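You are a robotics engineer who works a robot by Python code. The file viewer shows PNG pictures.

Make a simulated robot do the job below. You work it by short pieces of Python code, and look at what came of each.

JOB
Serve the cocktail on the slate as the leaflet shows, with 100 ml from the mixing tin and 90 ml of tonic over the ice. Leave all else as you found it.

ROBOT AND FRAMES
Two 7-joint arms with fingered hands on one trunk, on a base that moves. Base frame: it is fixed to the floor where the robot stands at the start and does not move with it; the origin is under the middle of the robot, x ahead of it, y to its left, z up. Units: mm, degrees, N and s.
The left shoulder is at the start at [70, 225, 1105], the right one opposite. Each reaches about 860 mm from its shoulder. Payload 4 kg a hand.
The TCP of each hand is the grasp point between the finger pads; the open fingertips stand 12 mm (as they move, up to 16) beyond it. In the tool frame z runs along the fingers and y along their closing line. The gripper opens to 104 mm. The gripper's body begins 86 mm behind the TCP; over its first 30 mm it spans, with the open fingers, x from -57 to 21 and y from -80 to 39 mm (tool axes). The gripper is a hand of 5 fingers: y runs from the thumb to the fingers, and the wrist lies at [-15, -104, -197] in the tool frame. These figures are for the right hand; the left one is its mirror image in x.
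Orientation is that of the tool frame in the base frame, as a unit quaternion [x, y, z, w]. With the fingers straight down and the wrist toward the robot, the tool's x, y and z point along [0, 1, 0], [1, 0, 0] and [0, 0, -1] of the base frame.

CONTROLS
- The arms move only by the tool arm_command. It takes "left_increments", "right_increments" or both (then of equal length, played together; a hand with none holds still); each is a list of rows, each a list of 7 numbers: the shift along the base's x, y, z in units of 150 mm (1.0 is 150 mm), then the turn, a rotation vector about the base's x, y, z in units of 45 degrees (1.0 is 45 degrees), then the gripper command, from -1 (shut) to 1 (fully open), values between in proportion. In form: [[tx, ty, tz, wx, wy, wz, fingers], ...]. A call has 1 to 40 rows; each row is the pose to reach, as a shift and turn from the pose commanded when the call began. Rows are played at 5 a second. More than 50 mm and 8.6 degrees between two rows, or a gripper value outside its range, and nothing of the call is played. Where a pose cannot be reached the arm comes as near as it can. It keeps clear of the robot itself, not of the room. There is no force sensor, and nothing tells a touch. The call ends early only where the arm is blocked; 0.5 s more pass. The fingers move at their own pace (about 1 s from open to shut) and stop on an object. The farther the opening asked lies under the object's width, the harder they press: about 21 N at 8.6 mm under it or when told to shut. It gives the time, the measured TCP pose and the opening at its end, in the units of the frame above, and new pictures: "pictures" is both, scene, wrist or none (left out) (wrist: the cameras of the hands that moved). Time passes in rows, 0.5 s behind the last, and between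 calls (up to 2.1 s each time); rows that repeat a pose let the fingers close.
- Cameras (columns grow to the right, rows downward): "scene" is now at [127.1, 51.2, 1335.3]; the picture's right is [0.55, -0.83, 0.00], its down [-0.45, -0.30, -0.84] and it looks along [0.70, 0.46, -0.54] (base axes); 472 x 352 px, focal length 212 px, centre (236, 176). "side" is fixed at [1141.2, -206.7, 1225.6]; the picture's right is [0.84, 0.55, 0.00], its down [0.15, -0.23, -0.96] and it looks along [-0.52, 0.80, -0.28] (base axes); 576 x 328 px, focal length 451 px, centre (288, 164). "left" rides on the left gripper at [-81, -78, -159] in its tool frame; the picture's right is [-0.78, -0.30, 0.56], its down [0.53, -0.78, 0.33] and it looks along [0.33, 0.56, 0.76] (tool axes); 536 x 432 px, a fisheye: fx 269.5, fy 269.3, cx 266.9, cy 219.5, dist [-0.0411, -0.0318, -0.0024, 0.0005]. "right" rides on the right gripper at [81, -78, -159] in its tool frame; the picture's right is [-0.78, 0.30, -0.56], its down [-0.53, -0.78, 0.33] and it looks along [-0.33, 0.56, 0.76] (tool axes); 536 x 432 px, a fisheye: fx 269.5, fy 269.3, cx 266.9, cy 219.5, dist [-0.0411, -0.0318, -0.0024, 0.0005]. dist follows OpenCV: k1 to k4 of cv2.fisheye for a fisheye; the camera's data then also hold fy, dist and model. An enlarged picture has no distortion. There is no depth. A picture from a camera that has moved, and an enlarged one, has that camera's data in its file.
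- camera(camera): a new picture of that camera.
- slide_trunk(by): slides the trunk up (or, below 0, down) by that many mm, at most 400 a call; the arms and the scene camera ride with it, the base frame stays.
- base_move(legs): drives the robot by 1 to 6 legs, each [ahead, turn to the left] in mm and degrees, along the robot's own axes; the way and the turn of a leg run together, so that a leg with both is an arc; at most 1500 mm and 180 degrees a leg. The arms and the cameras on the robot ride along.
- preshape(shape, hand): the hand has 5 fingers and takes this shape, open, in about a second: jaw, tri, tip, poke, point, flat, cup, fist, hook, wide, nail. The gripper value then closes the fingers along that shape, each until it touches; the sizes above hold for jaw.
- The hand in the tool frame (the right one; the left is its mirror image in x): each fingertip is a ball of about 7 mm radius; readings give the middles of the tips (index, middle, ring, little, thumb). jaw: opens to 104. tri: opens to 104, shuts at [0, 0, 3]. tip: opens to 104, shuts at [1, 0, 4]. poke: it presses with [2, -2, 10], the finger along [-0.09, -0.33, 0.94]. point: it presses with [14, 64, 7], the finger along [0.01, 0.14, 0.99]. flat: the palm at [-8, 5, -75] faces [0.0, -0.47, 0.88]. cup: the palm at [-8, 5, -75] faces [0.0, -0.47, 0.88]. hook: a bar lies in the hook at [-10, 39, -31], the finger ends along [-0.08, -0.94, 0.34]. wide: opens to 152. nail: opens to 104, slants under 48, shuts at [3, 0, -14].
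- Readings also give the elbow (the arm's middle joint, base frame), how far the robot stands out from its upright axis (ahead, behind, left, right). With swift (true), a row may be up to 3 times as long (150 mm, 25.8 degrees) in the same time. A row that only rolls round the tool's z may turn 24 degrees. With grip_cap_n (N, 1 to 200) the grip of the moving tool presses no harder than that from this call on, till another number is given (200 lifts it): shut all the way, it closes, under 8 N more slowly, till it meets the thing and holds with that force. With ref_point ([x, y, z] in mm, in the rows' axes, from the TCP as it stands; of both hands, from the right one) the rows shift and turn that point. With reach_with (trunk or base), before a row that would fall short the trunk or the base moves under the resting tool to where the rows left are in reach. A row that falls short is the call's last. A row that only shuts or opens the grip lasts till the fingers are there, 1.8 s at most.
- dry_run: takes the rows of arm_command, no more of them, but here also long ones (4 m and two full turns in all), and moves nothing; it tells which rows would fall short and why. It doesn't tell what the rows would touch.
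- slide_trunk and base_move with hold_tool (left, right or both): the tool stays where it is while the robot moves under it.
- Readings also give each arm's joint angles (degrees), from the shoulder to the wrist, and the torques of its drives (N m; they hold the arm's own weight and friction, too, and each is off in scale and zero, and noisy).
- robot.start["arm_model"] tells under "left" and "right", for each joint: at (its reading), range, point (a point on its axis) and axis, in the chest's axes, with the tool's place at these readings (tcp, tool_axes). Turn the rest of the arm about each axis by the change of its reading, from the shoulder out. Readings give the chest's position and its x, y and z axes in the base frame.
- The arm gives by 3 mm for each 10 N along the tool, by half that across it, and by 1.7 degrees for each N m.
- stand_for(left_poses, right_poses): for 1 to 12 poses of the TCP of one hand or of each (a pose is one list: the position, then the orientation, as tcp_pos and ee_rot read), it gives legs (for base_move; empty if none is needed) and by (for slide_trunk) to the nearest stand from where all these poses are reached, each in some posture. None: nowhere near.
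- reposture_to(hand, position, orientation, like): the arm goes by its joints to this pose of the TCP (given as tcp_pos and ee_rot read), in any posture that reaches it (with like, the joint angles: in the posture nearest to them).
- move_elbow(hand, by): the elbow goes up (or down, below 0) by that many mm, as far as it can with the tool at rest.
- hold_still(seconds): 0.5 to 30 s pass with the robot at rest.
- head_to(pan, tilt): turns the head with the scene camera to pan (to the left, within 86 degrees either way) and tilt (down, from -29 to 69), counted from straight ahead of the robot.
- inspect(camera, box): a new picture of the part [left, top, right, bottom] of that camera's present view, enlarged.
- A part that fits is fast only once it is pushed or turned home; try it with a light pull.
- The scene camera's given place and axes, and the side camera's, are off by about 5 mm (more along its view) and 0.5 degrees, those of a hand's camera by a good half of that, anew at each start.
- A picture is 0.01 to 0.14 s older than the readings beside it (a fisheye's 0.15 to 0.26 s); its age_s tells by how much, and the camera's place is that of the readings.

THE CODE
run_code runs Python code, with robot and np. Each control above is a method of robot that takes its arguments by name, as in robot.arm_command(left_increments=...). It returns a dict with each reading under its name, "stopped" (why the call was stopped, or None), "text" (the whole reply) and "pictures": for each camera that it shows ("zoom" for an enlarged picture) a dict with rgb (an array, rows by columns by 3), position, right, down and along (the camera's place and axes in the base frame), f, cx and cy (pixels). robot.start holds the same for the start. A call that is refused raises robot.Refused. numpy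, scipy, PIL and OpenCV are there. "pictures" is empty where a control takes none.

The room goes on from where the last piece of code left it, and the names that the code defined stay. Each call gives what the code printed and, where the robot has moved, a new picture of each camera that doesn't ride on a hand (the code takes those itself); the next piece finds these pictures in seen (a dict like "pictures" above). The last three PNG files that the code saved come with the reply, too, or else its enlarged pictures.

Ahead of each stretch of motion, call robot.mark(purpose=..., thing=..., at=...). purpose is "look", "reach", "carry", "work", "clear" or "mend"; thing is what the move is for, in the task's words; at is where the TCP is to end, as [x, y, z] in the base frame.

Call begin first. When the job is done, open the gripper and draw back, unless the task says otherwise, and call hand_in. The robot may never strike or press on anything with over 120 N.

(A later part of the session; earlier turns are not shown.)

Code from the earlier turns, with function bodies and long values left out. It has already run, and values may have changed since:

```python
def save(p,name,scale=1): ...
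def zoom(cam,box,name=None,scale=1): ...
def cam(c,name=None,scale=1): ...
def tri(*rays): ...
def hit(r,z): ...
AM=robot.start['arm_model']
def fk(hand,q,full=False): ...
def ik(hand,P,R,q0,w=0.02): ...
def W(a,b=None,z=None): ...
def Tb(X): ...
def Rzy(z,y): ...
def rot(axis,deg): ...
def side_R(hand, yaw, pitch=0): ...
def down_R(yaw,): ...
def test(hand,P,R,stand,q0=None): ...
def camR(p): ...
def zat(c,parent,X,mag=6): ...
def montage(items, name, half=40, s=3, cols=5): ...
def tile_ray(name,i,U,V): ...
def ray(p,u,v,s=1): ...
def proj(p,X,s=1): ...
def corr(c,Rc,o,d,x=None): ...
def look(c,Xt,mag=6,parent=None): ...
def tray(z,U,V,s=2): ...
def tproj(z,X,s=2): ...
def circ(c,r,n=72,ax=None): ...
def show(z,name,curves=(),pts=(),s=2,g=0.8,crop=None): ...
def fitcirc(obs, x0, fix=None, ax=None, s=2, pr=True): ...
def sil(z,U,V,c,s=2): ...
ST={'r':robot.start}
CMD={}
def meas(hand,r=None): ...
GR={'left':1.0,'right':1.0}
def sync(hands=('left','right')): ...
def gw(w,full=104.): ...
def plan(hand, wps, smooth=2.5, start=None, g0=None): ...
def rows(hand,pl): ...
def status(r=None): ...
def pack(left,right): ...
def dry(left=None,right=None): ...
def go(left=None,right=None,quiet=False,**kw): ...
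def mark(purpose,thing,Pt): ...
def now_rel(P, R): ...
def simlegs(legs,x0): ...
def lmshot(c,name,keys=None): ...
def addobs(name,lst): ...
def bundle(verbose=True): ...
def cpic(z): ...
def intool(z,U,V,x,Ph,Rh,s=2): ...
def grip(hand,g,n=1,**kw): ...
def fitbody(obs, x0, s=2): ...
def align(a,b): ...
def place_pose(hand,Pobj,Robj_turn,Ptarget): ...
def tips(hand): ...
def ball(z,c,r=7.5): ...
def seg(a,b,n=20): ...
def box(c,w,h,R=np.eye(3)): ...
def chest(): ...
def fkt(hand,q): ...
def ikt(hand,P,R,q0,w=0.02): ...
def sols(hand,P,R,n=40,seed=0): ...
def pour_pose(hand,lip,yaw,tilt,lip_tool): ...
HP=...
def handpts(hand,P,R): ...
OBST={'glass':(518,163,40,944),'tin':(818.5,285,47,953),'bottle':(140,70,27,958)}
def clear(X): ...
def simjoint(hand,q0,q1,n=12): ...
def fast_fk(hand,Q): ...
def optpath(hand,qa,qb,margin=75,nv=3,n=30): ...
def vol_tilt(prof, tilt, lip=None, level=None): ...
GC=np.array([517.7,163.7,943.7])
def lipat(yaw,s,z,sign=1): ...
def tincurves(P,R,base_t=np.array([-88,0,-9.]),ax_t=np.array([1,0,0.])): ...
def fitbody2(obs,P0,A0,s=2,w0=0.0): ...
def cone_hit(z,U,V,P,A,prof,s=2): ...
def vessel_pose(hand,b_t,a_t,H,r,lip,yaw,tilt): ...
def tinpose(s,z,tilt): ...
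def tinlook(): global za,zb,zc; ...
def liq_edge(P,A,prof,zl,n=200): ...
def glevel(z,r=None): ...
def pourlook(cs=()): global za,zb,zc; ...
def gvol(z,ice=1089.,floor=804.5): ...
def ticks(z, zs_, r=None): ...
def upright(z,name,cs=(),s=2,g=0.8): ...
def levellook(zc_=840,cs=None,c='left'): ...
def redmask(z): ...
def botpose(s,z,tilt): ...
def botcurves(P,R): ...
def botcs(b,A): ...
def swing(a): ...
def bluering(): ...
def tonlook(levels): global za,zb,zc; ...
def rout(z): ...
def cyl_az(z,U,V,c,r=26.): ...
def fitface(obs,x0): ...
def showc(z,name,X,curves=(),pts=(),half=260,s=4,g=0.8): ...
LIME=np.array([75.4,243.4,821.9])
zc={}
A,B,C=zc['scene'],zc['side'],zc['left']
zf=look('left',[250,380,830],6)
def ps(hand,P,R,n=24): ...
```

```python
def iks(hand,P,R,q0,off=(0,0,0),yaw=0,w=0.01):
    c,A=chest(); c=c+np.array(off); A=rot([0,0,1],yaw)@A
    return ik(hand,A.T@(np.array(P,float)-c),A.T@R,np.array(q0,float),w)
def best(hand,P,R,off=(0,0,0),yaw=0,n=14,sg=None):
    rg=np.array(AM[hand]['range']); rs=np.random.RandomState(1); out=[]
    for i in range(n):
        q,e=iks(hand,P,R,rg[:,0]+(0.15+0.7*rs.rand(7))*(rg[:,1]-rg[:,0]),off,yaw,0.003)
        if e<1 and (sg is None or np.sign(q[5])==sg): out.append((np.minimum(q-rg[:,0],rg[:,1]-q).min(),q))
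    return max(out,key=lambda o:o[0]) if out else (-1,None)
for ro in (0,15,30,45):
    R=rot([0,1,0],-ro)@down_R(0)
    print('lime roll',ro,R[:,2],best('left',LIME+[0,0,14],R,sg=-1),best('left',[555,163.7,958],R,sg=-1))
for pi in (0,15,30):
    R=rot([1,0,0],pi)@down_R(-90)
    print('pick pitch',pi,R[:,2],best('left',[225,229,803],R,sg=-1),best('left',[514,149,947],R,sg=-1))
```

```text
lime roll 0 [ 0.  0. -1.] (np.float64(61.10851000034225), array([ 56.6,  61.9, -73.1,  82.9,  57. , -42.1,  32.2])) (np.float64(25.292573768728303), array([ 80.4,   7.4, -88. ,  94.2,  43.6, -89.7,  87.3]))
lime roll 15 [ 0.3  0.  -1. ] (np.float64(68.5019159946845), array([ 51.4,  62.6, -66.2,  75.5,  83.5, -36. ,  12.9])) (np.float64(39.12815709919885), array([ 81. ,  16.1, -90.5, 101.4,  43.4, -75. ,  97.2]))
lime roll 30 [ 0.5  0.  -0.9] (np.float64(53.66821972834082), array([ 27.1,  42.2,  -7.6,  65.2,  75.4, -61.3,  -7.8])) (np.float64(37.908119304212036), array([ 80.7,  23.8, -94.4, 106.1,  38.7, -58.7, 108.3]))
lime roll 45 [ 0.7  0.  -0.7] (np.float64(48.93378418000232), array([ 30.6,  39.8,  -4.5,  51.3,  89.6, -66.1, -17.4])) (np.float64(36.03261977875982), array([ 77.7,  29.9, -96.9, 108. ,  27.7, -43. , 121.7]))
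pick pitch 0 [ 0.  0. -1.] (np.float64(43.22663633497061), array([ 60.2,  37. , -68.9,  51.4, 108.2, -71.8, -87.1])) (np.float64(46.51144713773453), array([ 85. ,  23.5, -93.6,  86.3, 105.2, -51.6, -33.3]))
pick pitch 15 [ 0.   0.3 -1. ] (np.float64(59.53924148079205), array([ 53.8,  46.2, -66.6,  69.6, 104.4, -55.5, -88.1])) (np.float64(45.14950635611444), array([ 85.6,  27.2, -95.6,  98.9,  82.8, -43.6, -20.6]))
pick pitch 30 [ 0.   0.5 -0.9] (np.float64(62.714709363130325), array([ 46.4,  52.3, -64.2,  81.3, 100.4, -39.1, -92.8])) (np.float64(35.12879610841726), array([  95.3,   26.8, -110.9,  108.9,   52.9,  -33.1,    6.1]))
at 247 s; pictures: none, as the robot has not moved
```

```python
Rflip=rot([0,1,1],180)
HC0=np.array([155,293,805.2]); 
def canepose(tau,th,phi,psi,chi=0,d=45):
    Rg=rot([1,0,0],-th)@rot([0,1,0],tau)@down_R(90); Pg=np.array([170.2,293-d,805.2])
    M=rot([0,0,1],chi)@rot([1,0,0],psi)@rot([0,1,0],phi)@Rflip
    rim=np.array(GC)+rot([0,0,1],chi)@np.array([-37.2,0,0])
    apex=HC0+np.array([0,10,0])
    return Pg,Rg,rim+M@(Pg-apex),M@Rg
for tau,th,phi,psi in [(25,0,0,0),(25,0,15,10),(25,0,25,20),(30,0,20,20),(25,15,20,10)]:
    Pg,Rg,Pf,Rf=canepose(tau,th,phi,psi)
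    print((tau,th,phi,psi),Pf,Rf[:,2],'wrist',Pf+Rf@[15,-104,-197])
    for off in [(0,0,0),(0,0,-100),(0,40,-100),(-100,40,-100)]:
        print('   ',off,best('left',Pg,Rg,off,n=10),best('left',Pf,Rf,off,n=10))
```

```text
(25, 0, 0, 0) [465.3 163.7 888.7] [ 0.4 -0.9  0. ] wrist [287.8 298.3 873.7]
    (0, 0, 0) (np.float64(10.814277933353326), array([ 40.7, -12.2,   6.9,  46.9, -75.5, -92.8,  94.5])) (-1, None)
    (0, 0, -100) (np.float64(10.855345063971981), array([  41.8,   -8.9,   -2.9,   63.2,  -69.2, -104.1,   79.7])) (np.float64(5.223446254956766), array([  66.8,    0.4,  -54.5,    7.2,  135.3, -109.8,  -20.2]))
    (0, 40, -100) (np.float64(6.123620121553998), array([  34.5,   -6.7,   -7.6,   76.1,  -67.6, -108.9,   75.5])) (np.float64(20.315543666048313), array([  80.5,   15.4, -126.7,   46. ,   22.6,   90.2,  146. ]))
    (-100, 40, -100) (np.float64(0.3913974014798214), array([  37.8,  -16.1,  -12.3,   66.7,  -71.4, -114.6,   83. ])) (np.float64(23.17280198141262), array([ 58.6,   3.6, -60.5,  37.1, 140.8, -88.1, -10.3]))
(25, 0, 15, 10) [451.6 172.2 895.3] [ 0.4 -0.9 -0.3] wrist [276.2 299.3 949.6]
    (0, 0, 0) (np.float64(10.814277933353326), array([ 40.7, -12.2,   6.9,  46.9, -75.5, -92.8,  94.5])) (-1, None)
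    (0, 0, -100) (np.float64(10.855345063971981), array([  41.8,   -8.9,   -2.9,   63.2,  -69.2, -104.1,   79.7])) (np.float64(21.13686481715459), array([ 67.8,  15. , -64.8,  37.6, 133.7, -93.9,  -9.5]))
    (0, 40, -100) (np.float64(6.123620121553998), array([  34.5,   -6.7,   -7.6,   76.1,  -67.6, -108.9,   75.5])) (np.float64(27.1680891650432), array([ 64.2,  24.3, -67.6,  57.6, 136.8, -84.9,  -4.2]))
    (-100, 40, -100) (np.float64(0.3913974014798214), array([  37.8,  -16.1,  -12.3,   66.7,  -71.4, -114.6,   83. ])) (np.float64(30.63382635588374), array([ 65.2,  11.8, -67.9,  51.6, 133.4, -79. ,  -1.5]))
(25, 0, 25, 20) [443.5 178.6 902.9] [ 0.4 -0.8 -0.5] wrist [ 276.3  284.  1006.6]
    (0, 0, 0) (np.float64(10.814277933353326), array([ 40.7, -12.2,   6.9,  46.9, -75.5, -92.8,  94.5])) (np.float64(32.20328143881153), array([ 65.9,  16.7, -73.5,  39.2, 128.3, -82.8, -17.6]))
    (0, 0, -100) (np.float64(10.855345063971981), array([  41.8,   -8.9,   -2.9,   63.2,  -69.2, -104.1,   79.7])) (np.float64(30.922287375527574), array([ 71.8,  22.3, -69.5,  52.4, 127.7, -84.1,  -4.2]))
    (0, 40, -100) (np.float64(6.123620121553998), array([  34.5,   -6.7,   -7.6,   76.1,  -67.6, -108.9,   75.5])) (np.float64(36.357976087341214), array([ 68.1,  29.2, -68.3,  68.2, 126.5, -78.6,   1.9]))
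    (-100, 40, -100) (np.float64(0.3913974014798214), array([  37.8,  -16.1,  -12.3,   66.7,  -71.4, -114.6,   83. ])) (np.float64(39.04488111924341), array([ 70.6,  17.2, -72.2,  63. , 125. , -71.8,   5.8]))
(30, 0, 20, 20) [447.4 179.6 900. ] [ 0.5 -0.8 -0.5] wrist [265.1 273.8 987.9]
    (0, 0, 0) (np.float64(12.65270211594229), array([  42.8,   -3.2,  -19. ,   41.8,  -54.2, -102.3,  102.3])) (np.float64(34.437628104696145), array([ 61.3,  18. , -66.2,  41.5, 127.4, -80.6, -20.3]))
    (0, 0, -100) (np.float64(10.637293578462684), array([  41.5,  -12.4,    1.3,   60.5,  -78.8, -100.5,   81. ])) (np.float64(33.33490520145776), array([ 68.4,  24.5, -67.3,  55.6, 130.7, -79.2,  -7.5]))
    (0, 40, -100) (np.float64(6.341327394774282), array([ 33.6, -16.7,   4.4,  73.7, -85.3, -98. ,  75.1])) (np.float64(37.23514711673529), array([ 63. ,  30.4, -63.2,  70.5, 126.8, -74.9,  -1.1]))
    (-100, 40, -100) (np.float64(0.4833635315931417), array([  37.9,  -16.2,  -13.8,   63.4,  -74.8, -114.5,   84.6])) (np.float64(37.990186042654045), array([ 66.7,  19.1, -69.3,  66.3, 126. , -66.6,   2.2]))
(25, 15, 20, 10) [447.4 171.8 897.9] [ 0.3 -0.8 -0.5] wrist [287.6 289.8 999.8]
    (0, 0, 0) (np.float64(15.486740403772316), array([ 53.4,  -7.4,  -4.3,  23.5, -60.3, -99.5,  92.7])) (np.float64(26.706549769625894), array([ 65.3,  12.6, -69.9,  33.2, 125.3, -88.3, -26.7]))
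    (0, 0, -100) (np.float64(8.535344007834116), array([  50.4,  -14.5,   11.9,   48.7,  -82.5, -102.2,   70.6])) (np.float64(27.029706413254075), array([ 71.5,  19.5, -68.6,  48.8, 127.9, -88. , -13. ]))
    (0, 40, -100) (np.float64(7.708589361021934), array([  41.1,  -15.3,    7.5,   64.7,  -82.4, -104.5,   63.6])) (np.float64(32.921202211070806), array([ 67.6,  26.7, -67.7,  65.4, 127.2, -82.1,  -6.6]))
    (-100, 40, -100) (np.float64(2.984279490192421e-13), array([  44.9,  -23. ,    3.9,   54.1,   96. ,  111.8, -107.2])) (np.float64(37.327187302850305), array([ 70. ,  14.3, -71.1,  59.3, 125.8, -75.7,  -3.5]))
at 247 s; pictures: none, as the robot has not moved
```

```python
RL=rot([0,1,0],-15)@down_R(0)
PL=LIME+np.array([0,0,14.5])-3*RL[:,2]
mark('reach','lime wheel',PL)
r=robot.preshape(shape='tri',hand='left'); ST['r']=r; GR['left']=1.0
print(np.array(r['left_fingertips'])); status()
qa=np.array(ST['r']['left_joints']) if 'left_joints' in ST['r'] else None
print(list(ST['r'].keys()))
```

```text
[[ -9.   57.5   3.1]
 [  9.7  59.4   4.3]
 [ 25.6  -7.1 -52.1]
 [ 37.1  -8.8 -56.1]
 [  0.8 -58.5   1.9]]
t 247.7 stopped None
left [ 82.9  36.4 880.9] err [-0.5 -1.7  0.3] [ 0.1 -0.1  0.4] w 97.3 q [-9.0, 80.9, -53.5, 92.5, 62.9, 61.3, 91.4] elbow [ -79.2 -292.  1136.4]
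right [706.1  46.8 914.8] err [1.1 1.8 2.8] [ 0.3  0.3 -0. ] w 96.9 q [5.1, 69.6, -66.2, 120.8, 98.6, 57.2, 39.1] elbow [1000.3 -295.4 1068.4]
['stopped', 'text', 'time_s', 'left_tcp_pos', 'left_ee_rot', 'left_gripper_width', 'left_shape', 'left_fingertips', 'left_joint angles', 'left_joint torques', 'left_elbow', 'right_tcp_pos', 'right_ee_rot', 'right_gripper_width', 'right_shape', 'right_fingertips', 'right_joint angles', 'right_joint torques', 'right_elbow', 'trunk travel left (down, up)', 'robot x, y, heading', 'stands out', 'chest position', 'chest axes', 'head pan, tilt', 'pictures']
at 248 s; pictures: scene, side
```

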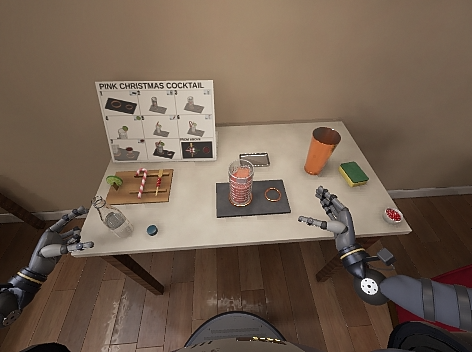

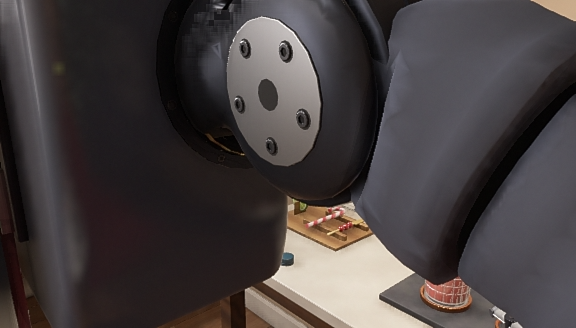

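```python
def qnow(h): return np.array(ST['r'][h+'_joint angles'],float)
qa=qnow('left')
Ph=PL+[0,0,65]
qb,e=ikt('left',Ph,RL,[35,58,-50,85,70,-45,10]); print(qb,e)
OBST['lime']=(75,243,26,848)
Q,(Pp,Rp,pts)=optpath('left',qa,qb,margin=60)
for i in range(0,30,2): print(np.round(Q[i]),Pp[i],clear(handpts('left',Pp[i],Rp[i])),pts[i,5])
```

```text
[ 43.6  62.3 -43.5  81.4  75.9 -51.3  14.8] 0.0019488754959863812
[ -9.  81. -54.  92.  63.  61.  91.] [ 84.6  36.9 880.9] {'glass': 393, 'tin': 710, 'bottle': 39, 'lime': 122, 'zmin': 823} [ -39.9 -148.2  863. ]
[-10.  88. -53.  95.  66.  58.  87.] [ 65.1  44.4 897.1] {'glass': 408, 'tin': 725, 'bottle': 54, 'lime': 121, 'zmin': 853} [ -59.7 -141.2  899.8]
[-10.  94. -52.  98.  68.  55.  83.] [ 50.5  53.2 911. ] {'glass': 419, 'tin': 737, 'bottle': 59, 'lime': 124, 'zmin': 877} [ -72.5 -132.2  934.4]
[ -9.  98. -51. 100.  70.  50.  79.] [ 40.   63.9 920. ] {'glass': 427, 'tin': 744, 'bottle': 60, 'lime': 125, 'zmin': 892} [ -78.5 -120.8  963.3]
[ -6. 100. -51. 101.  72.  43.  74.] [ 32.2  77.2 922. ] {'glass': 432, 'tin': 748, 'bottle': 60, 'lime': 122, 'zmin': 900} [ -78.9 -106.8  983.9]
[ -1.  99. -51. 101.  72.  34.  70.] [ 26.6  93.6 918. ] {'glass': 434, 'tin': 750, 'bottle': 59, 'lime': 115, 'zmin': 900} [-74.9 -89.5 996.7]
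[  4.  97. -51. 101.  73.  25.  65.] [ 24.  112.3 911.6] {'glass': 434, 'tin': 748, 'bottle': 59, 'lime': 103, 'zmin': 892} [ -67.7  -68.9 1005.4]
[ 10.  94. -50. 100.  73.  15.  59.] [ 25.6 132.  906.4] {'glass': 430, 'tin': 743, 'bottle': 60, 'lime': 88, 'zmin': 886} [ -57.8  -45.6 1013.8]
[ 16.  91. -50. 100.  75.   5.  54.] [ 30.9 150.6 905.1] {'glass': 424, 'tin': 736, 'bottle': 61, 'lime': 76, 'zmin': 884} [ -46.6  -22.  1024.5]
[ 21.  88. -49.  99.  76.  -4.  47.] [ 38.5 167.  906.8] {'glass': 418, 'tin': 728, 'bottle': 62, 'lime': 70, 'zmin': 886} [ -35.5    1.1 1037.2]
[ 26.  84. -48.  98.  77. -13.  41.] [ 46.7 181.9 909.5] {'glass': 412, 'tin': 721, 'bottle': 66, 'lime': 65, 'zmin': 890} [ -25.6   23.8 1050.3]
[ 30.  80. -47.  96.  78. -22.  35.] [ 53.5 196.2 911.1] {'glass': 408, 'tin': 715, 'bottle': 72, 'lime': 62, 'zmin': 892} [ -17.4   47.2 1062.1]
[ 34.  75. -46.  93.  78. -30.  29.] [ 58.2 210.9 910.3] {'glass': 407, 'tin': 709, 'bottle': 81, 'lime': 61, 'zmin': 893} [ -10.6   72.2 1071.7]
[ 38.  70. -45.  88.  78. -39.  23.] [ 62.9 225.3 907.8] {'glass': 400, 'tin': 695, 'bottle': 91, 'lime': 59, 'zmin': 893} [  -3.9   98.5 1079.6]
[ 42.  65. -44.  84.  76. -47.  18.] [ 69.7 238.  905.1] {'glass': 390, 'tin': 682, 'bottle': 99, 'lime': 57, 'zmin': 892} [   4.2  125.5 1087. ]
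at 248 s; pictures: none, as the robot has not moved
```

```python
HPX=np.vstack([HP,[[20,-68,-60],[20,-68,-110],[0,-68,-30],[24,40,-60],[60,-78,-140],[100,-60,-150],[100,-100,-140],[30,-104,-197],[-15,-150,-197],[-58,50,-60]]])
def chk(hand,pl,every=2):
    H=HPX*([1,1,1] if hand=='right' else [-1,1,1]); mins={}
    for P,R,g in pl:
        X=P+H@R.T; c=clear(X); c['leaf']=round(float(np.min(np.where((X[:,0]>0)&(X[:,0]<460),((353+(X[:,2]-780)*0.57)-X[:,1])*0.87,999))))
        for k,v in c.items(): mins[k]=min(mins.get(k,9999),v)
    print(mins)
wps=[(Pp[i],Rp[i],1+(gw(32)-1)*min(1,i/14),42,7.6) for i in range(1,30)]+[(PL+[0,0,25],RL,None,30),(PL,RL,None,14)]
pl=plan('left',wps,smooth=2.0); print(len(pl)); chk('left',pl[3:-6])
d=dry(left=pl)
for p in pl: print(p[0],end='')
```

```text
17
{'glass': 386, 'tin': 688, 'bottle': 58, 'lime': 59, 'zmin': 886, 'leaf': 129}
every row is in reach
left fingertips at the last pose, as now bent (base frame): [[618.0, 743.0, 840.0], [601.0, 748.0, 834.0], [554.0, 693.0, 887.0], [542.0, 695.0, 891.0], [578.0, 632.0, 838.0]]
[ 78.9  39.5 884.6][ 67.7  44.  894.9][ 53.7  51.9 907.8][ 42.6  62.  917.1][ 34.1  75.3 920.5][ 27.8  93.4 917.5][ 25.7 116.8 911. ][ 30.2 143.6 906.9][ 40.2 169.2 907.6][ 50.7 192.  909.8][ 59.  212.9 909.3][ 66.8 231.  905.5][ 72.7 241.  892.1][ 74.6 243.4 871.1][ 74.6 243.4 852.6][ 74.6 243.4 842.9][ 74.6 243.4 839.3]
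at 250 s; pictures: scene, side
```

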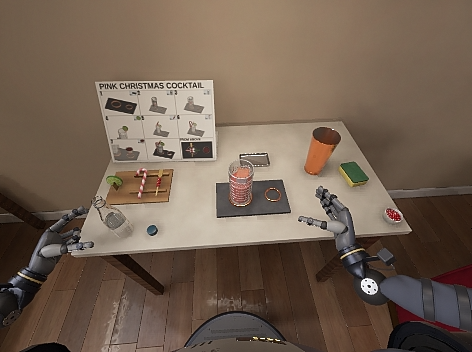

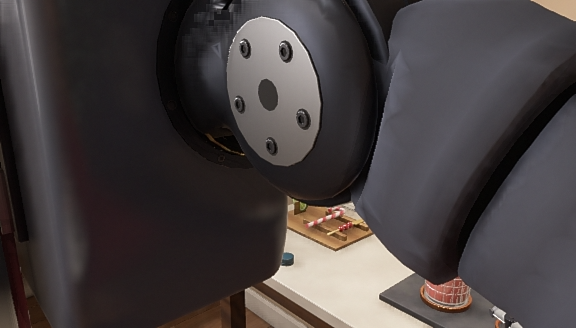

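```python
mark('reach','lime wheel',PL)
r=go(left=pl)
T=tips('left'); print(T)
def limec(c,R=np.eye(3)):
    ax=R@rot([1,0,0],90); n=R[:,1]
    return [circ(c-3.5*n,26,72,ax),circ(c+3.5*n,26,72,ax)]
z1=look('scene',LIME,6); z1['shot']='m3scene'; z2=look('left',LIME,4)
show(z1,'a',limec(LIME)+[ball(z1,t) for t in T[[0,1,4]]]); show(z2,'b',limec(LIME)+[ball(z2,t) for t in T[[0,1,4]]])
```

```text
t 256.5 stopped None
left [ 74.5 240.7 839.9] err [-0.1 -2.7  0.6] [-0.  -0.2  0.1] w 31.9 q [90.4, 62.1, -123.5, 76.9, 110.0, -18.8, 9.1] elbow [ -30.9 -123.6 1187.8]
right [704.6  46.4 912.7] err [-0.4  1.4  0.7] [ 0.3  0.3 -0. ] w 96.9 q [5.0, 70.2, -65.7, 121.9, 99.3, 57.1, 38.5] elbow [1001.1 -295.8 1071.6]
[[ 83.1 264.  838.3]
 [ 67.  263.8 834. ]
 [ 36.1 233.1 886.7]
 [ 21.8 232.2 890.2]
 [ 75.3 216.3 837.7]]
at 257 s; pictures: scene, side, a.png, b.png
```

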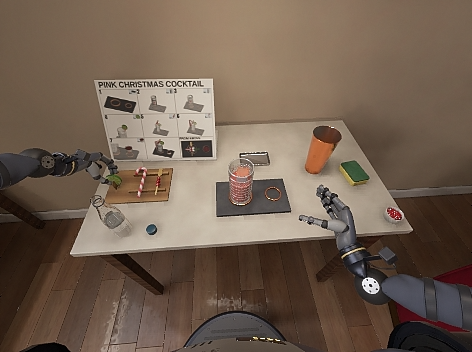

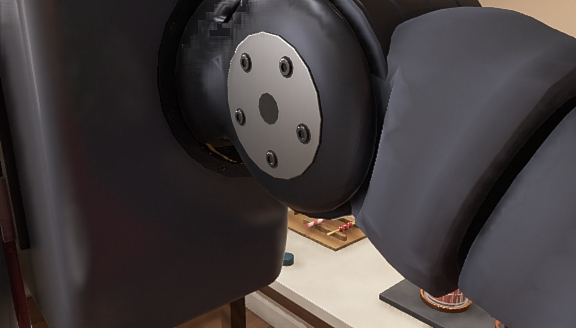

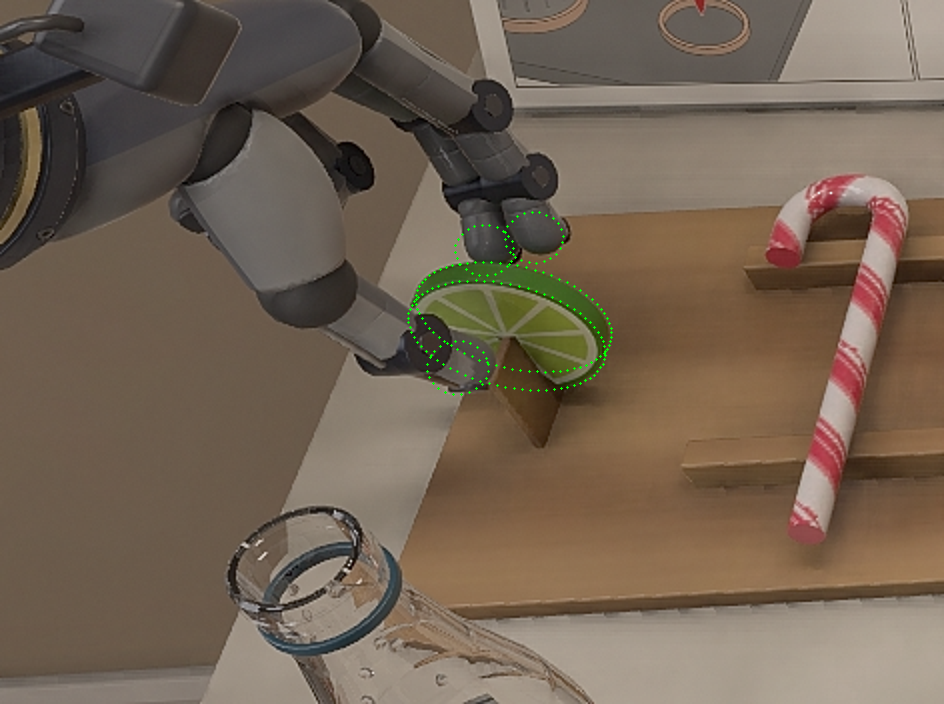

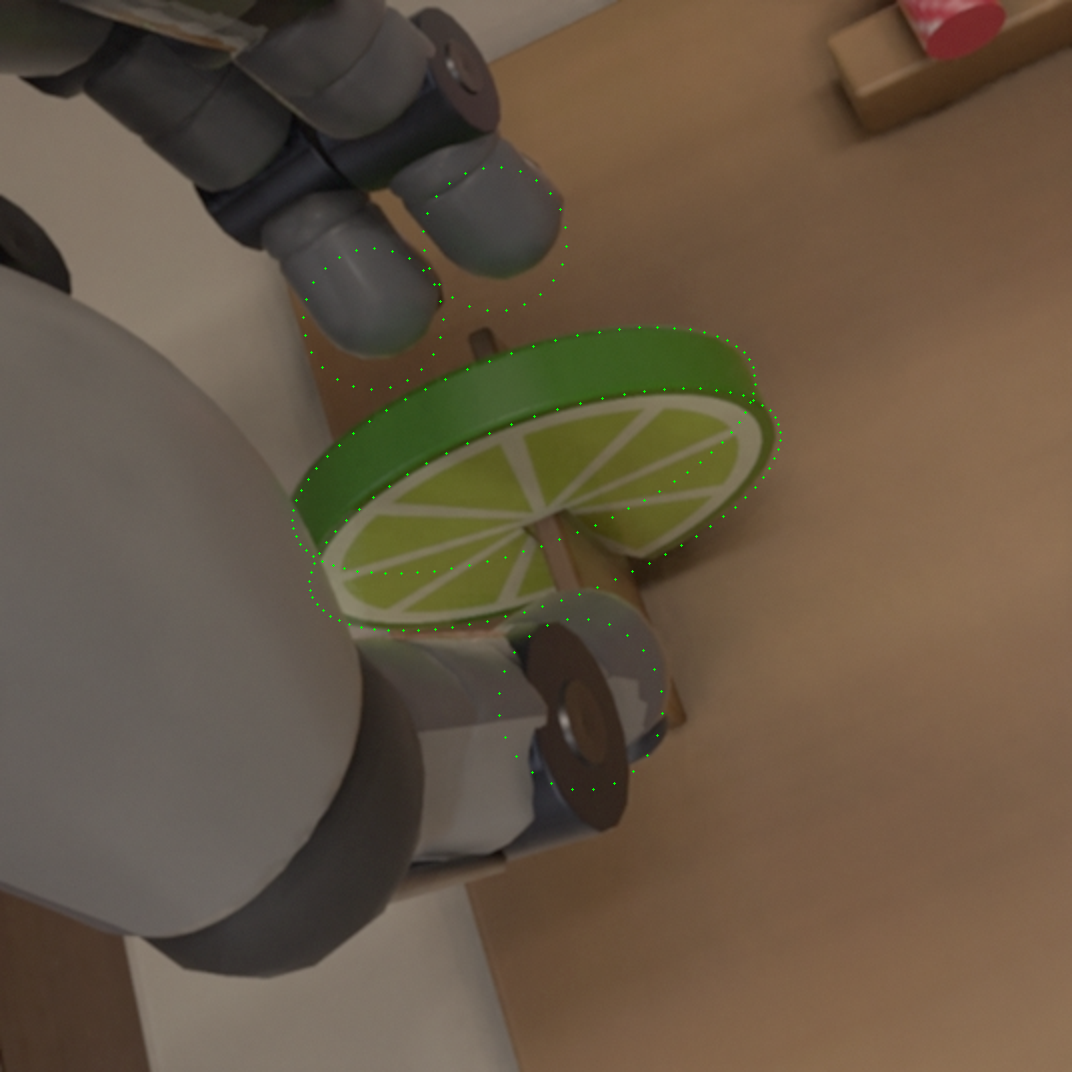

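```python
mark('reach','lime wheel',PL)
r=grip('left',-1,grip_cap_n=15)
T=tips('left'); print(T); print(np.array(r['left_fingertips']))
z1=look('scene',LIME,6); z1['shot']='m3scene'; z2=look('left',LIME,4)
show(z1,'a',limec(LIME)+[ball(z1,t) for t in T[[0,1,4]]]); show(z2,'b',limec(LIME)+[ball(z2,t) for t in T[[0,1,4]]])
```

```text
t 258.8 stopped None
left [ 74.4 240.5 839.9] err [-0.2 -2.9  0.6] [-0.  -0.2  0.1] w 3.1 q [90.4, 62.1, -123.5, 77.0, 110.0, -18.8, 9.2] elbow [ -32.1 -123.  1189.3]
right [704.6  46.4 912.6] err [-0.4  1.4  0.6] [ 0.3  0.3 -0. ] w 96.9 q [4.9, 70.2, -65.7, 121.9, 99.3, 57.1, 38.5] elbow [1001.1 -295.8 1071.6]
[[ 83.4 247.1 837.9]
 [ 65.8 246.4 833.2]
 [ 34.6 233.1 891.6]
 [ 22.7 232.7 894.8]
 [ 75.6 230.5 837.7]]
[[ -8.2   6.6   4.3]
 [ 10.    5.9   4.2]
 [ 24.9  -7.4 -60.3]
 [ 35.5  -7.8 -66.5]
 [ -0.6 -10.    2.4]]
at 259 s; pictures: scene, side, a.png, b.png
```

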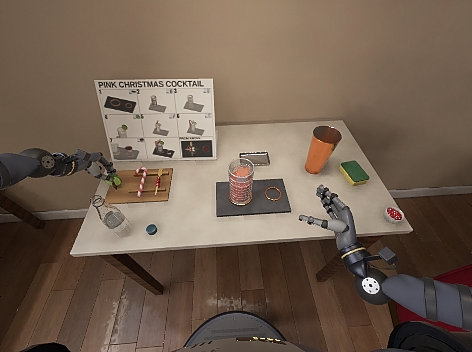

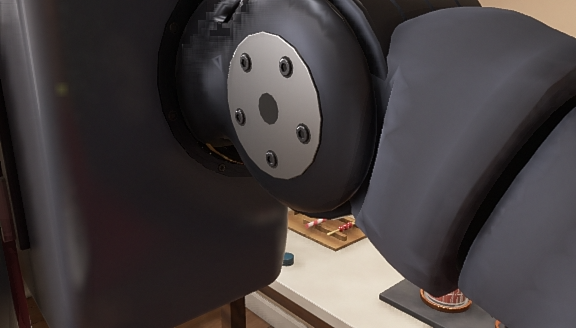

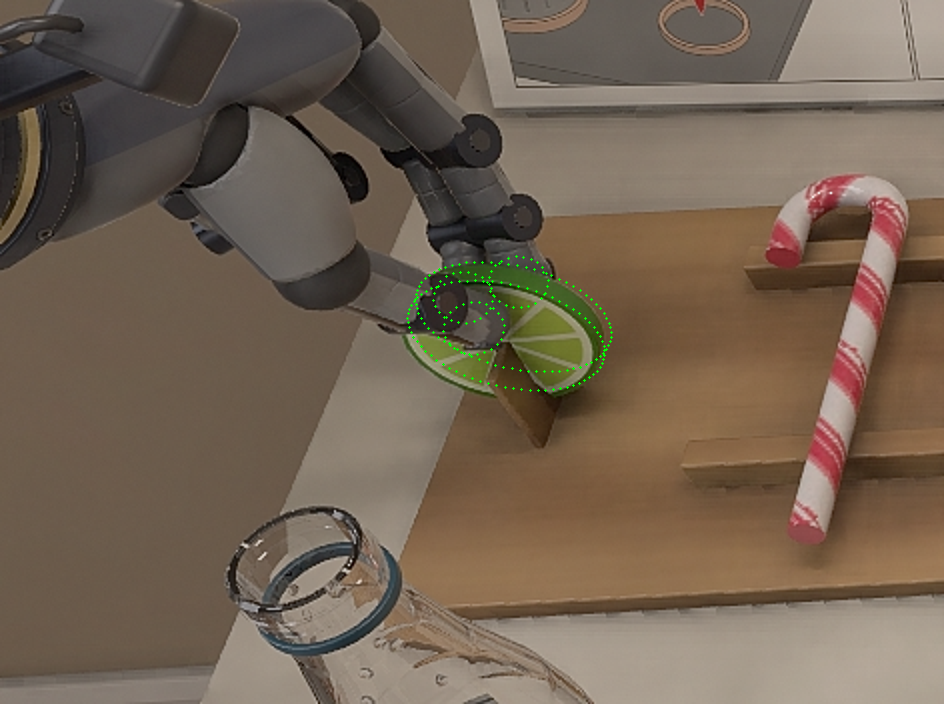

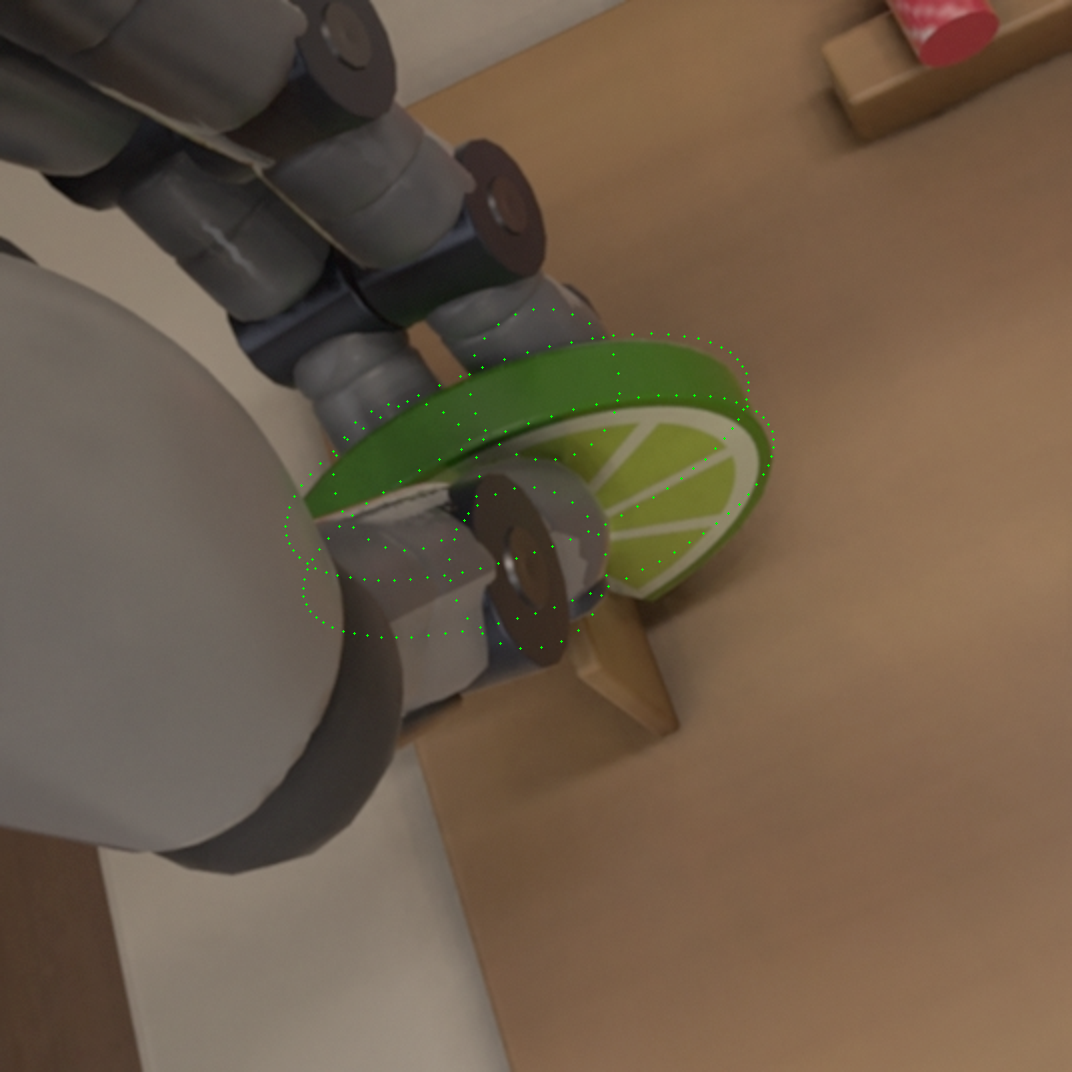

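```python
mark('carry','lime wheel',[555,163.7,961])
pl=plan('left',[(PL+[0,0,20],RL,None,12),(PL+[0,0,55],RL,None,25)],smooth=1.5)
r=go(left=pl)
L2=LIME+[0,0,55]
z1=look('scene',L2,6); z1['shot']='m3scene'; z2=look('left',L2,4); z3=look('right',L2,6)
show(z1,'a',limec(L2)); show(z2,'b',limec(L2))
if z3: show(z3,'c',limec(L2))
```

```text
t 260.6 stopped None
left [ 75.  241.  895.2] err [ 0.4 -2.4  0.9] [ 0.1 -0.2  0.1] w 3.3 q [97.8, 65.9, -122.1, 81.8, 103.6, -26.6, 15.2] elbow [ -45.8 -142.9 1208.4]
right [704.7  46.5 912.6] err [-0.3  1.5  0.6] [ 0.3  0.3 -0. ] w 96.9 q [5.0, 70.7, -65.6, 122.6, 99.8, 57.1, 38.2] elbow [1002.  -295.  1071.1]
at 261 s; pictures: scene, side, a.png, b.png, c.png
```

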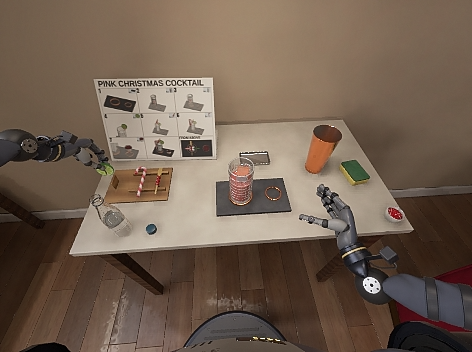

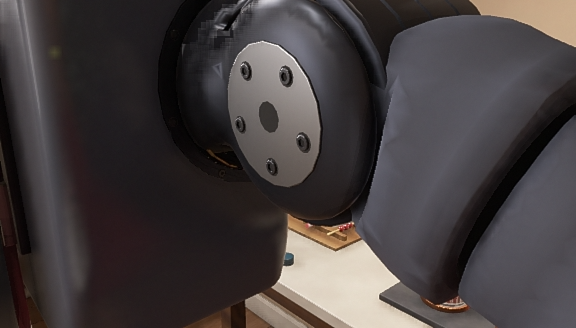

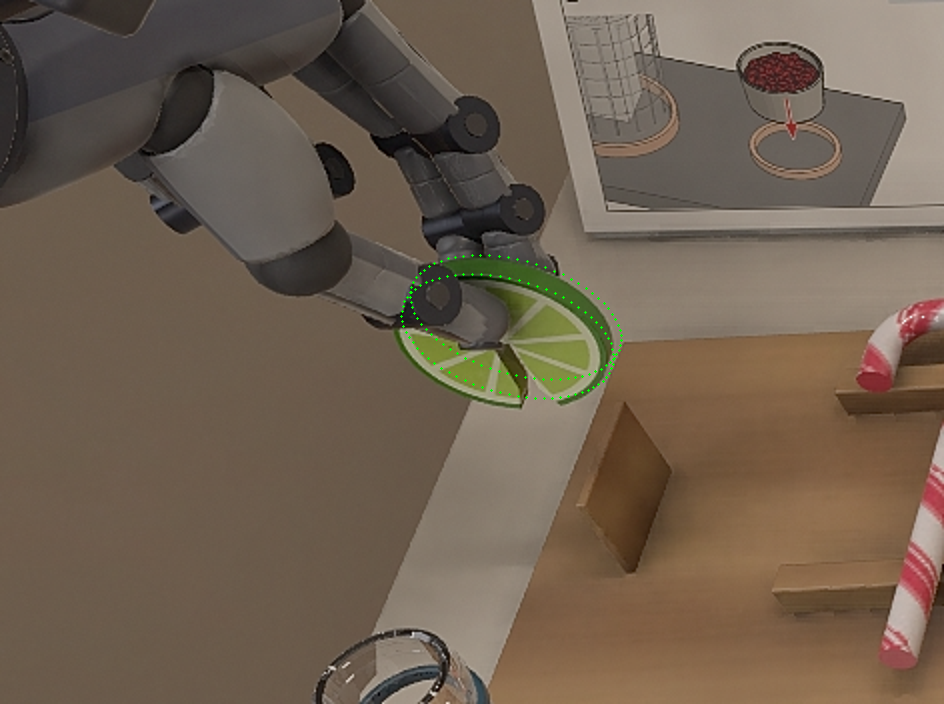

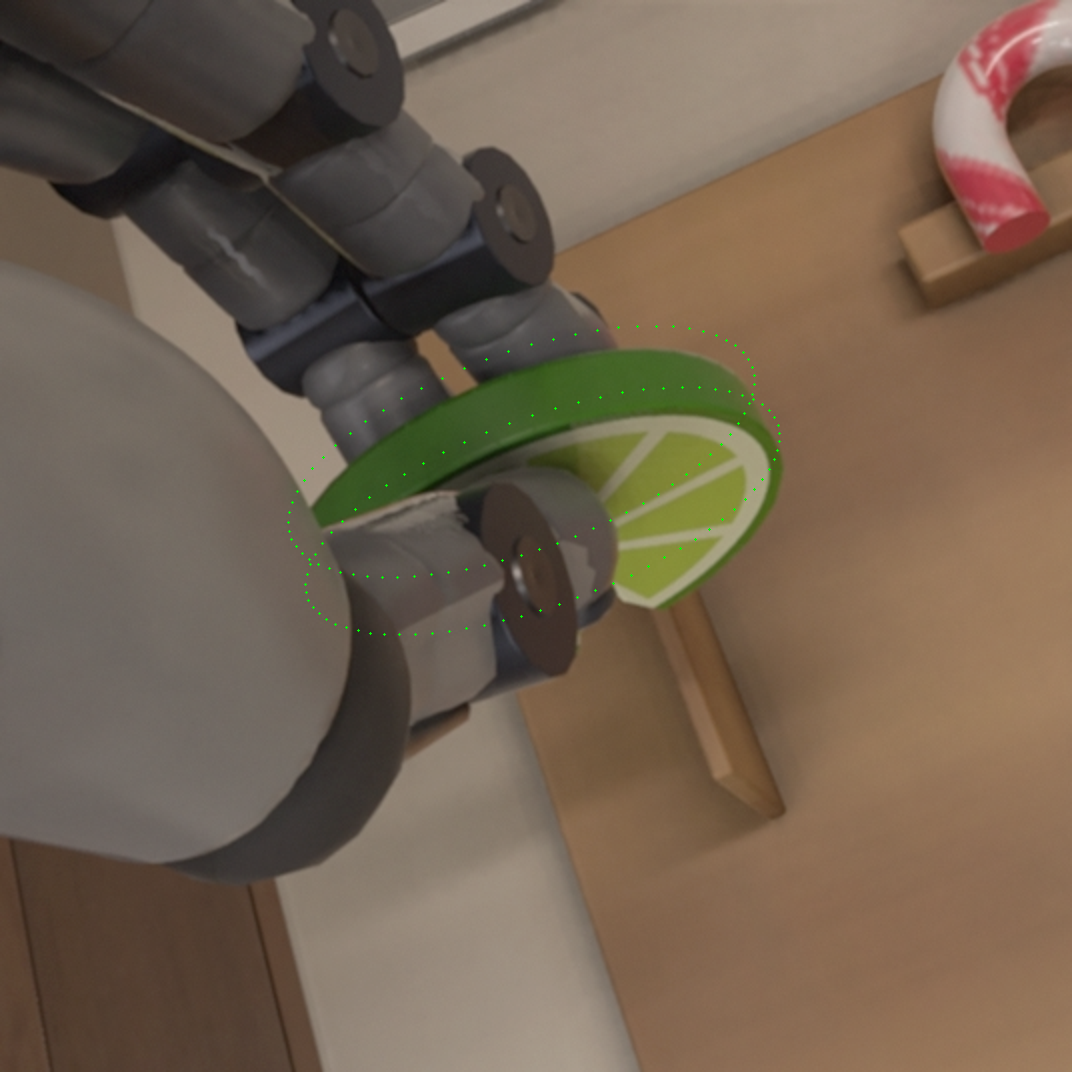

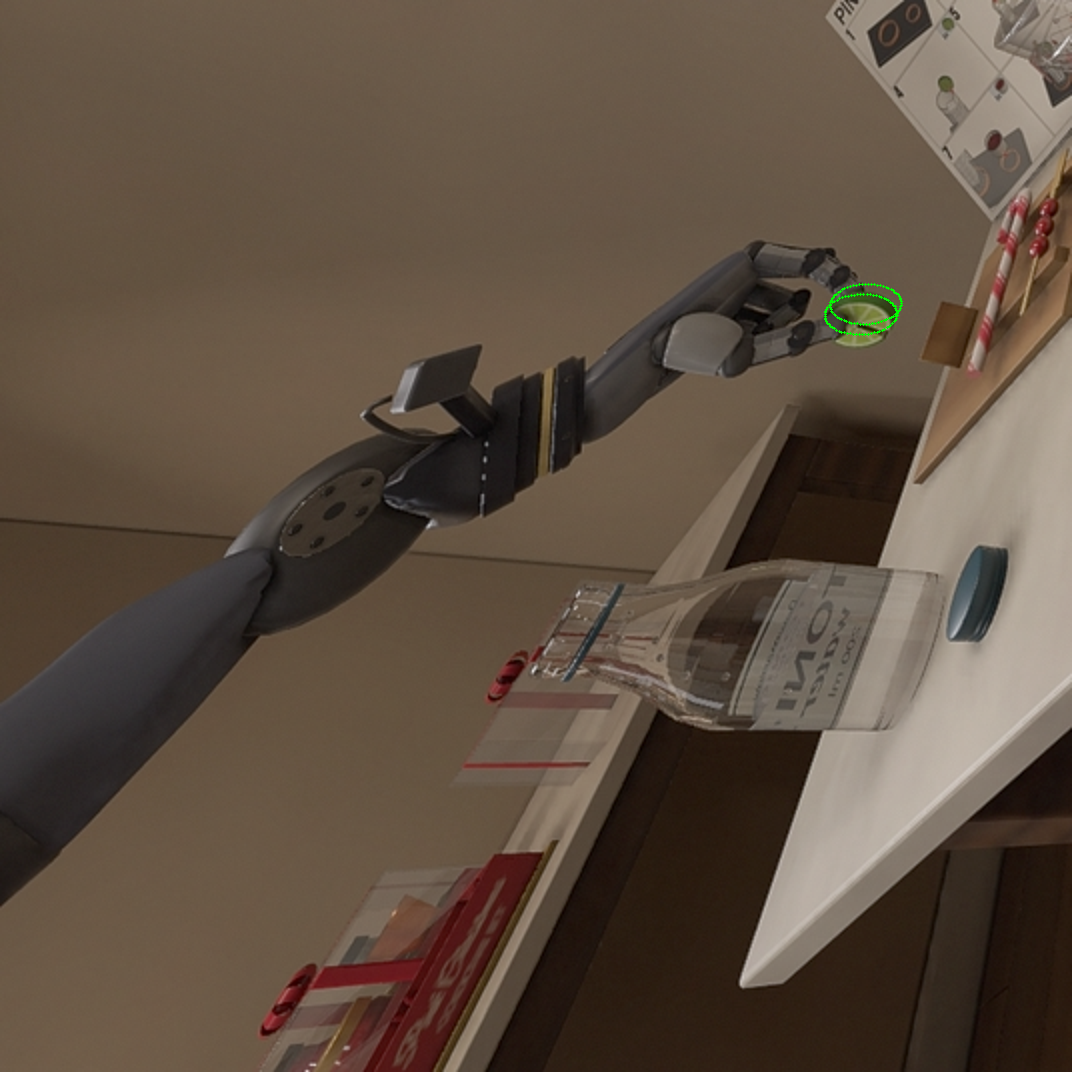

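```python
obs=[(z1,[(395,335),(410,365),(450,392),(490,404),(521,406),(560,404),(592,390),(608,360),(600,325),(570,297),(530,280),(495,275)]),
     (z2,[(325,524),(400,484),(480,450),(560,425),(640,413),(710,417),(762,437),(779,470),(762,525),(715,572),(660,607)])]
x=fitface(obs,[75,238,877,26,0,-7])
ax=rot([0,0,1],x[4])@rot([1,0,0],90+x[5]); n=-ax[:,2]
cv=[circ(x[:3],x[3],72,ax),circ(x[:3]+7*n,x[3],72,ax)]; print(n)
showc(z1,'a',x[:3],cv,[x[:3]]); show(z2,'b',cv,[x[:3]]); showc(z3,'c',x[:3],cv,half=150)
```

```text
[ 73.5 236.6 878.5  26.9  -1.2  -3.1] 5.304593662899589
[ 0.   1.  -0.1]
at 261 s; pictures: a.png, b.png, c.png
```

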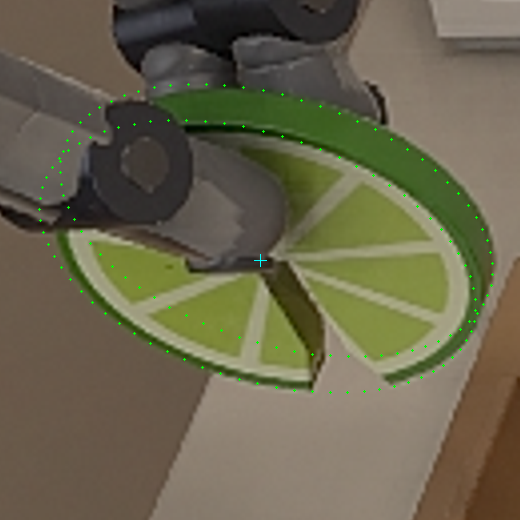

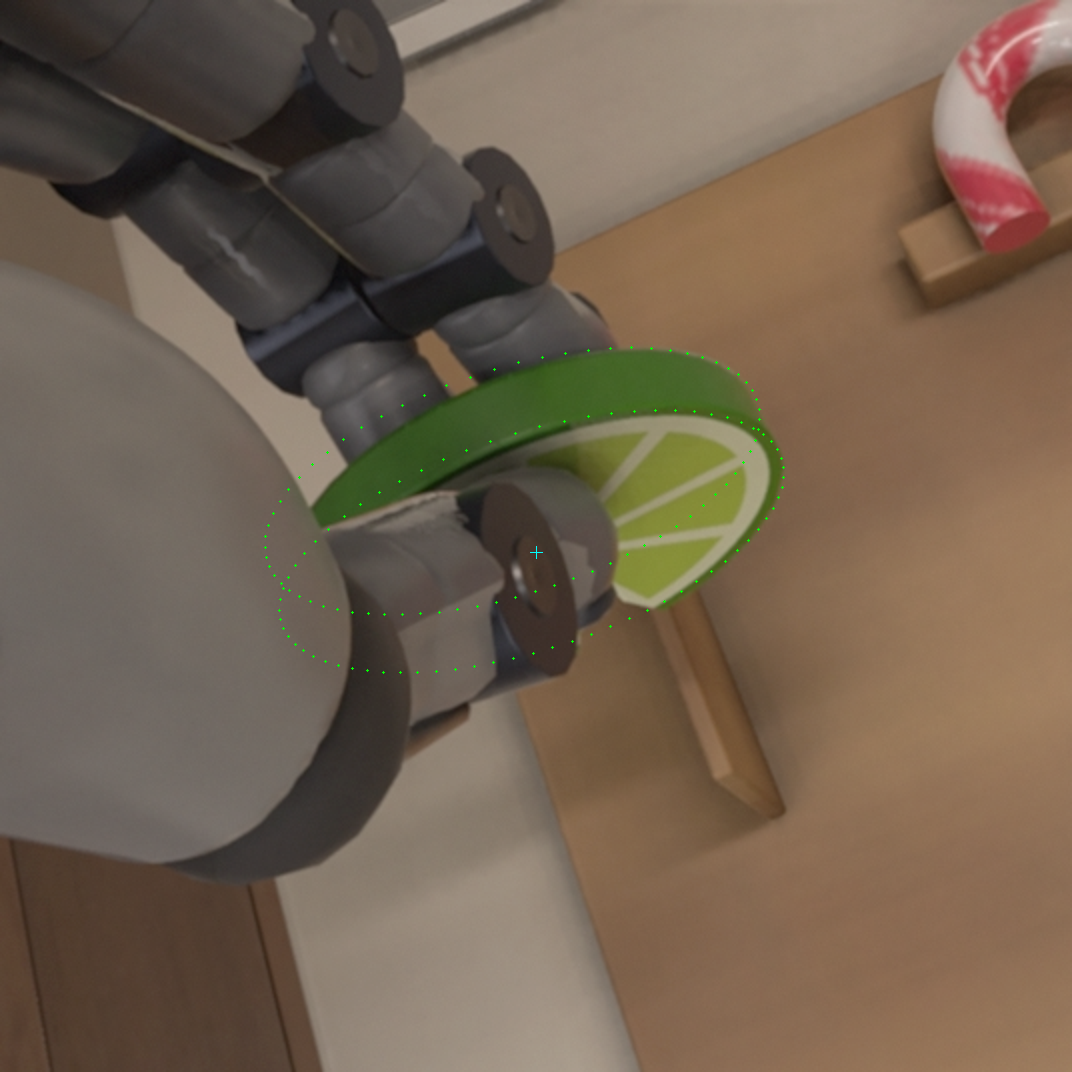

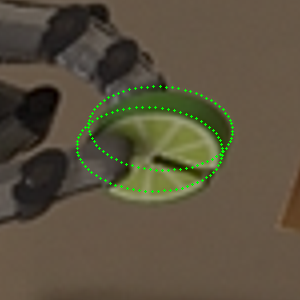

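```python
Lin=RL.T@(np.array([75,240.3,877.3])-CMD['left'][0])   # lime centre in tool
RL2=rot([1,0,0],4)@RL
LT=np.array([GC[0]+37.2,GC[1],943.7])
Pov=LT+[0,0,38]-RL2@Lin
print(Pov)
pl=plan('left',[([130,238,960],None,None,35),([300,210,1015],RL2,None,44),(Pov+[-50,5,14],RL2,None,40),(Pov,RL2,None,22)],smooth=2.5)
print(len(pl)); chk('left',pl)
d=dry(left=pl)
if 'short' not in d['text']:
    mark('carry','lime wheel',LT-RL2@Lin)
    r=go(left=pl)
    L2=LT+[0,0,38]
    X=LT+[0,0,20]
    z1=look('scene',X,6); z1['shot']='m3scene'; z2=look('left',X,4); z3=look('right',X,6)
    rimc=[circ([GC[0],GC[1],942],35.4),circ([GC[0],GC[1],942],38.9)]
    show(z1,'a',limec(L2)+rimc); show(z2,'b',limec(L2)+rimc); show(z3,'c',limec(L2)+rimc)
```

```text
[554.5 165.6 998.9]
17
{'glass': 50, 'tin': 219, 'bottle': 77, 'lime': 52, 'zmin': 885, 'leaf': 94}
every row is in reach
left fingertips at the last pose, as now bent (base frame): [[1045.0, 491.0, 999.0], [1029.0, 495.0, 994.0], [993.0, 490.0, 1057.0], [980.0, 492.0, 1058.0], [1033.0, 477.0, 996.0]]
t 266.9 stopped None
left [555.7 163.5 999.9] err [ 1.2 -2.2  1. ] [-0.2  0.1 -0.1] w 2.4 q [104.1, 13.4, -109.3, 104.6, 53.7, -63.5, 111.5] elbow [ 193.9   17.1 1272.8]
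right [704.8  46.3 912.4] err [-0.2  1.3  0.4] [ 0.3  0.3 -0. ] w 96.9 q [4.9, 70.0, -65.8, 121.6, 99.1, 57.1, 38.7] elbow [1002.6 -297.  1072.2]
at 267 s; pictures: scene, side, a.png, b.png, c.png
```

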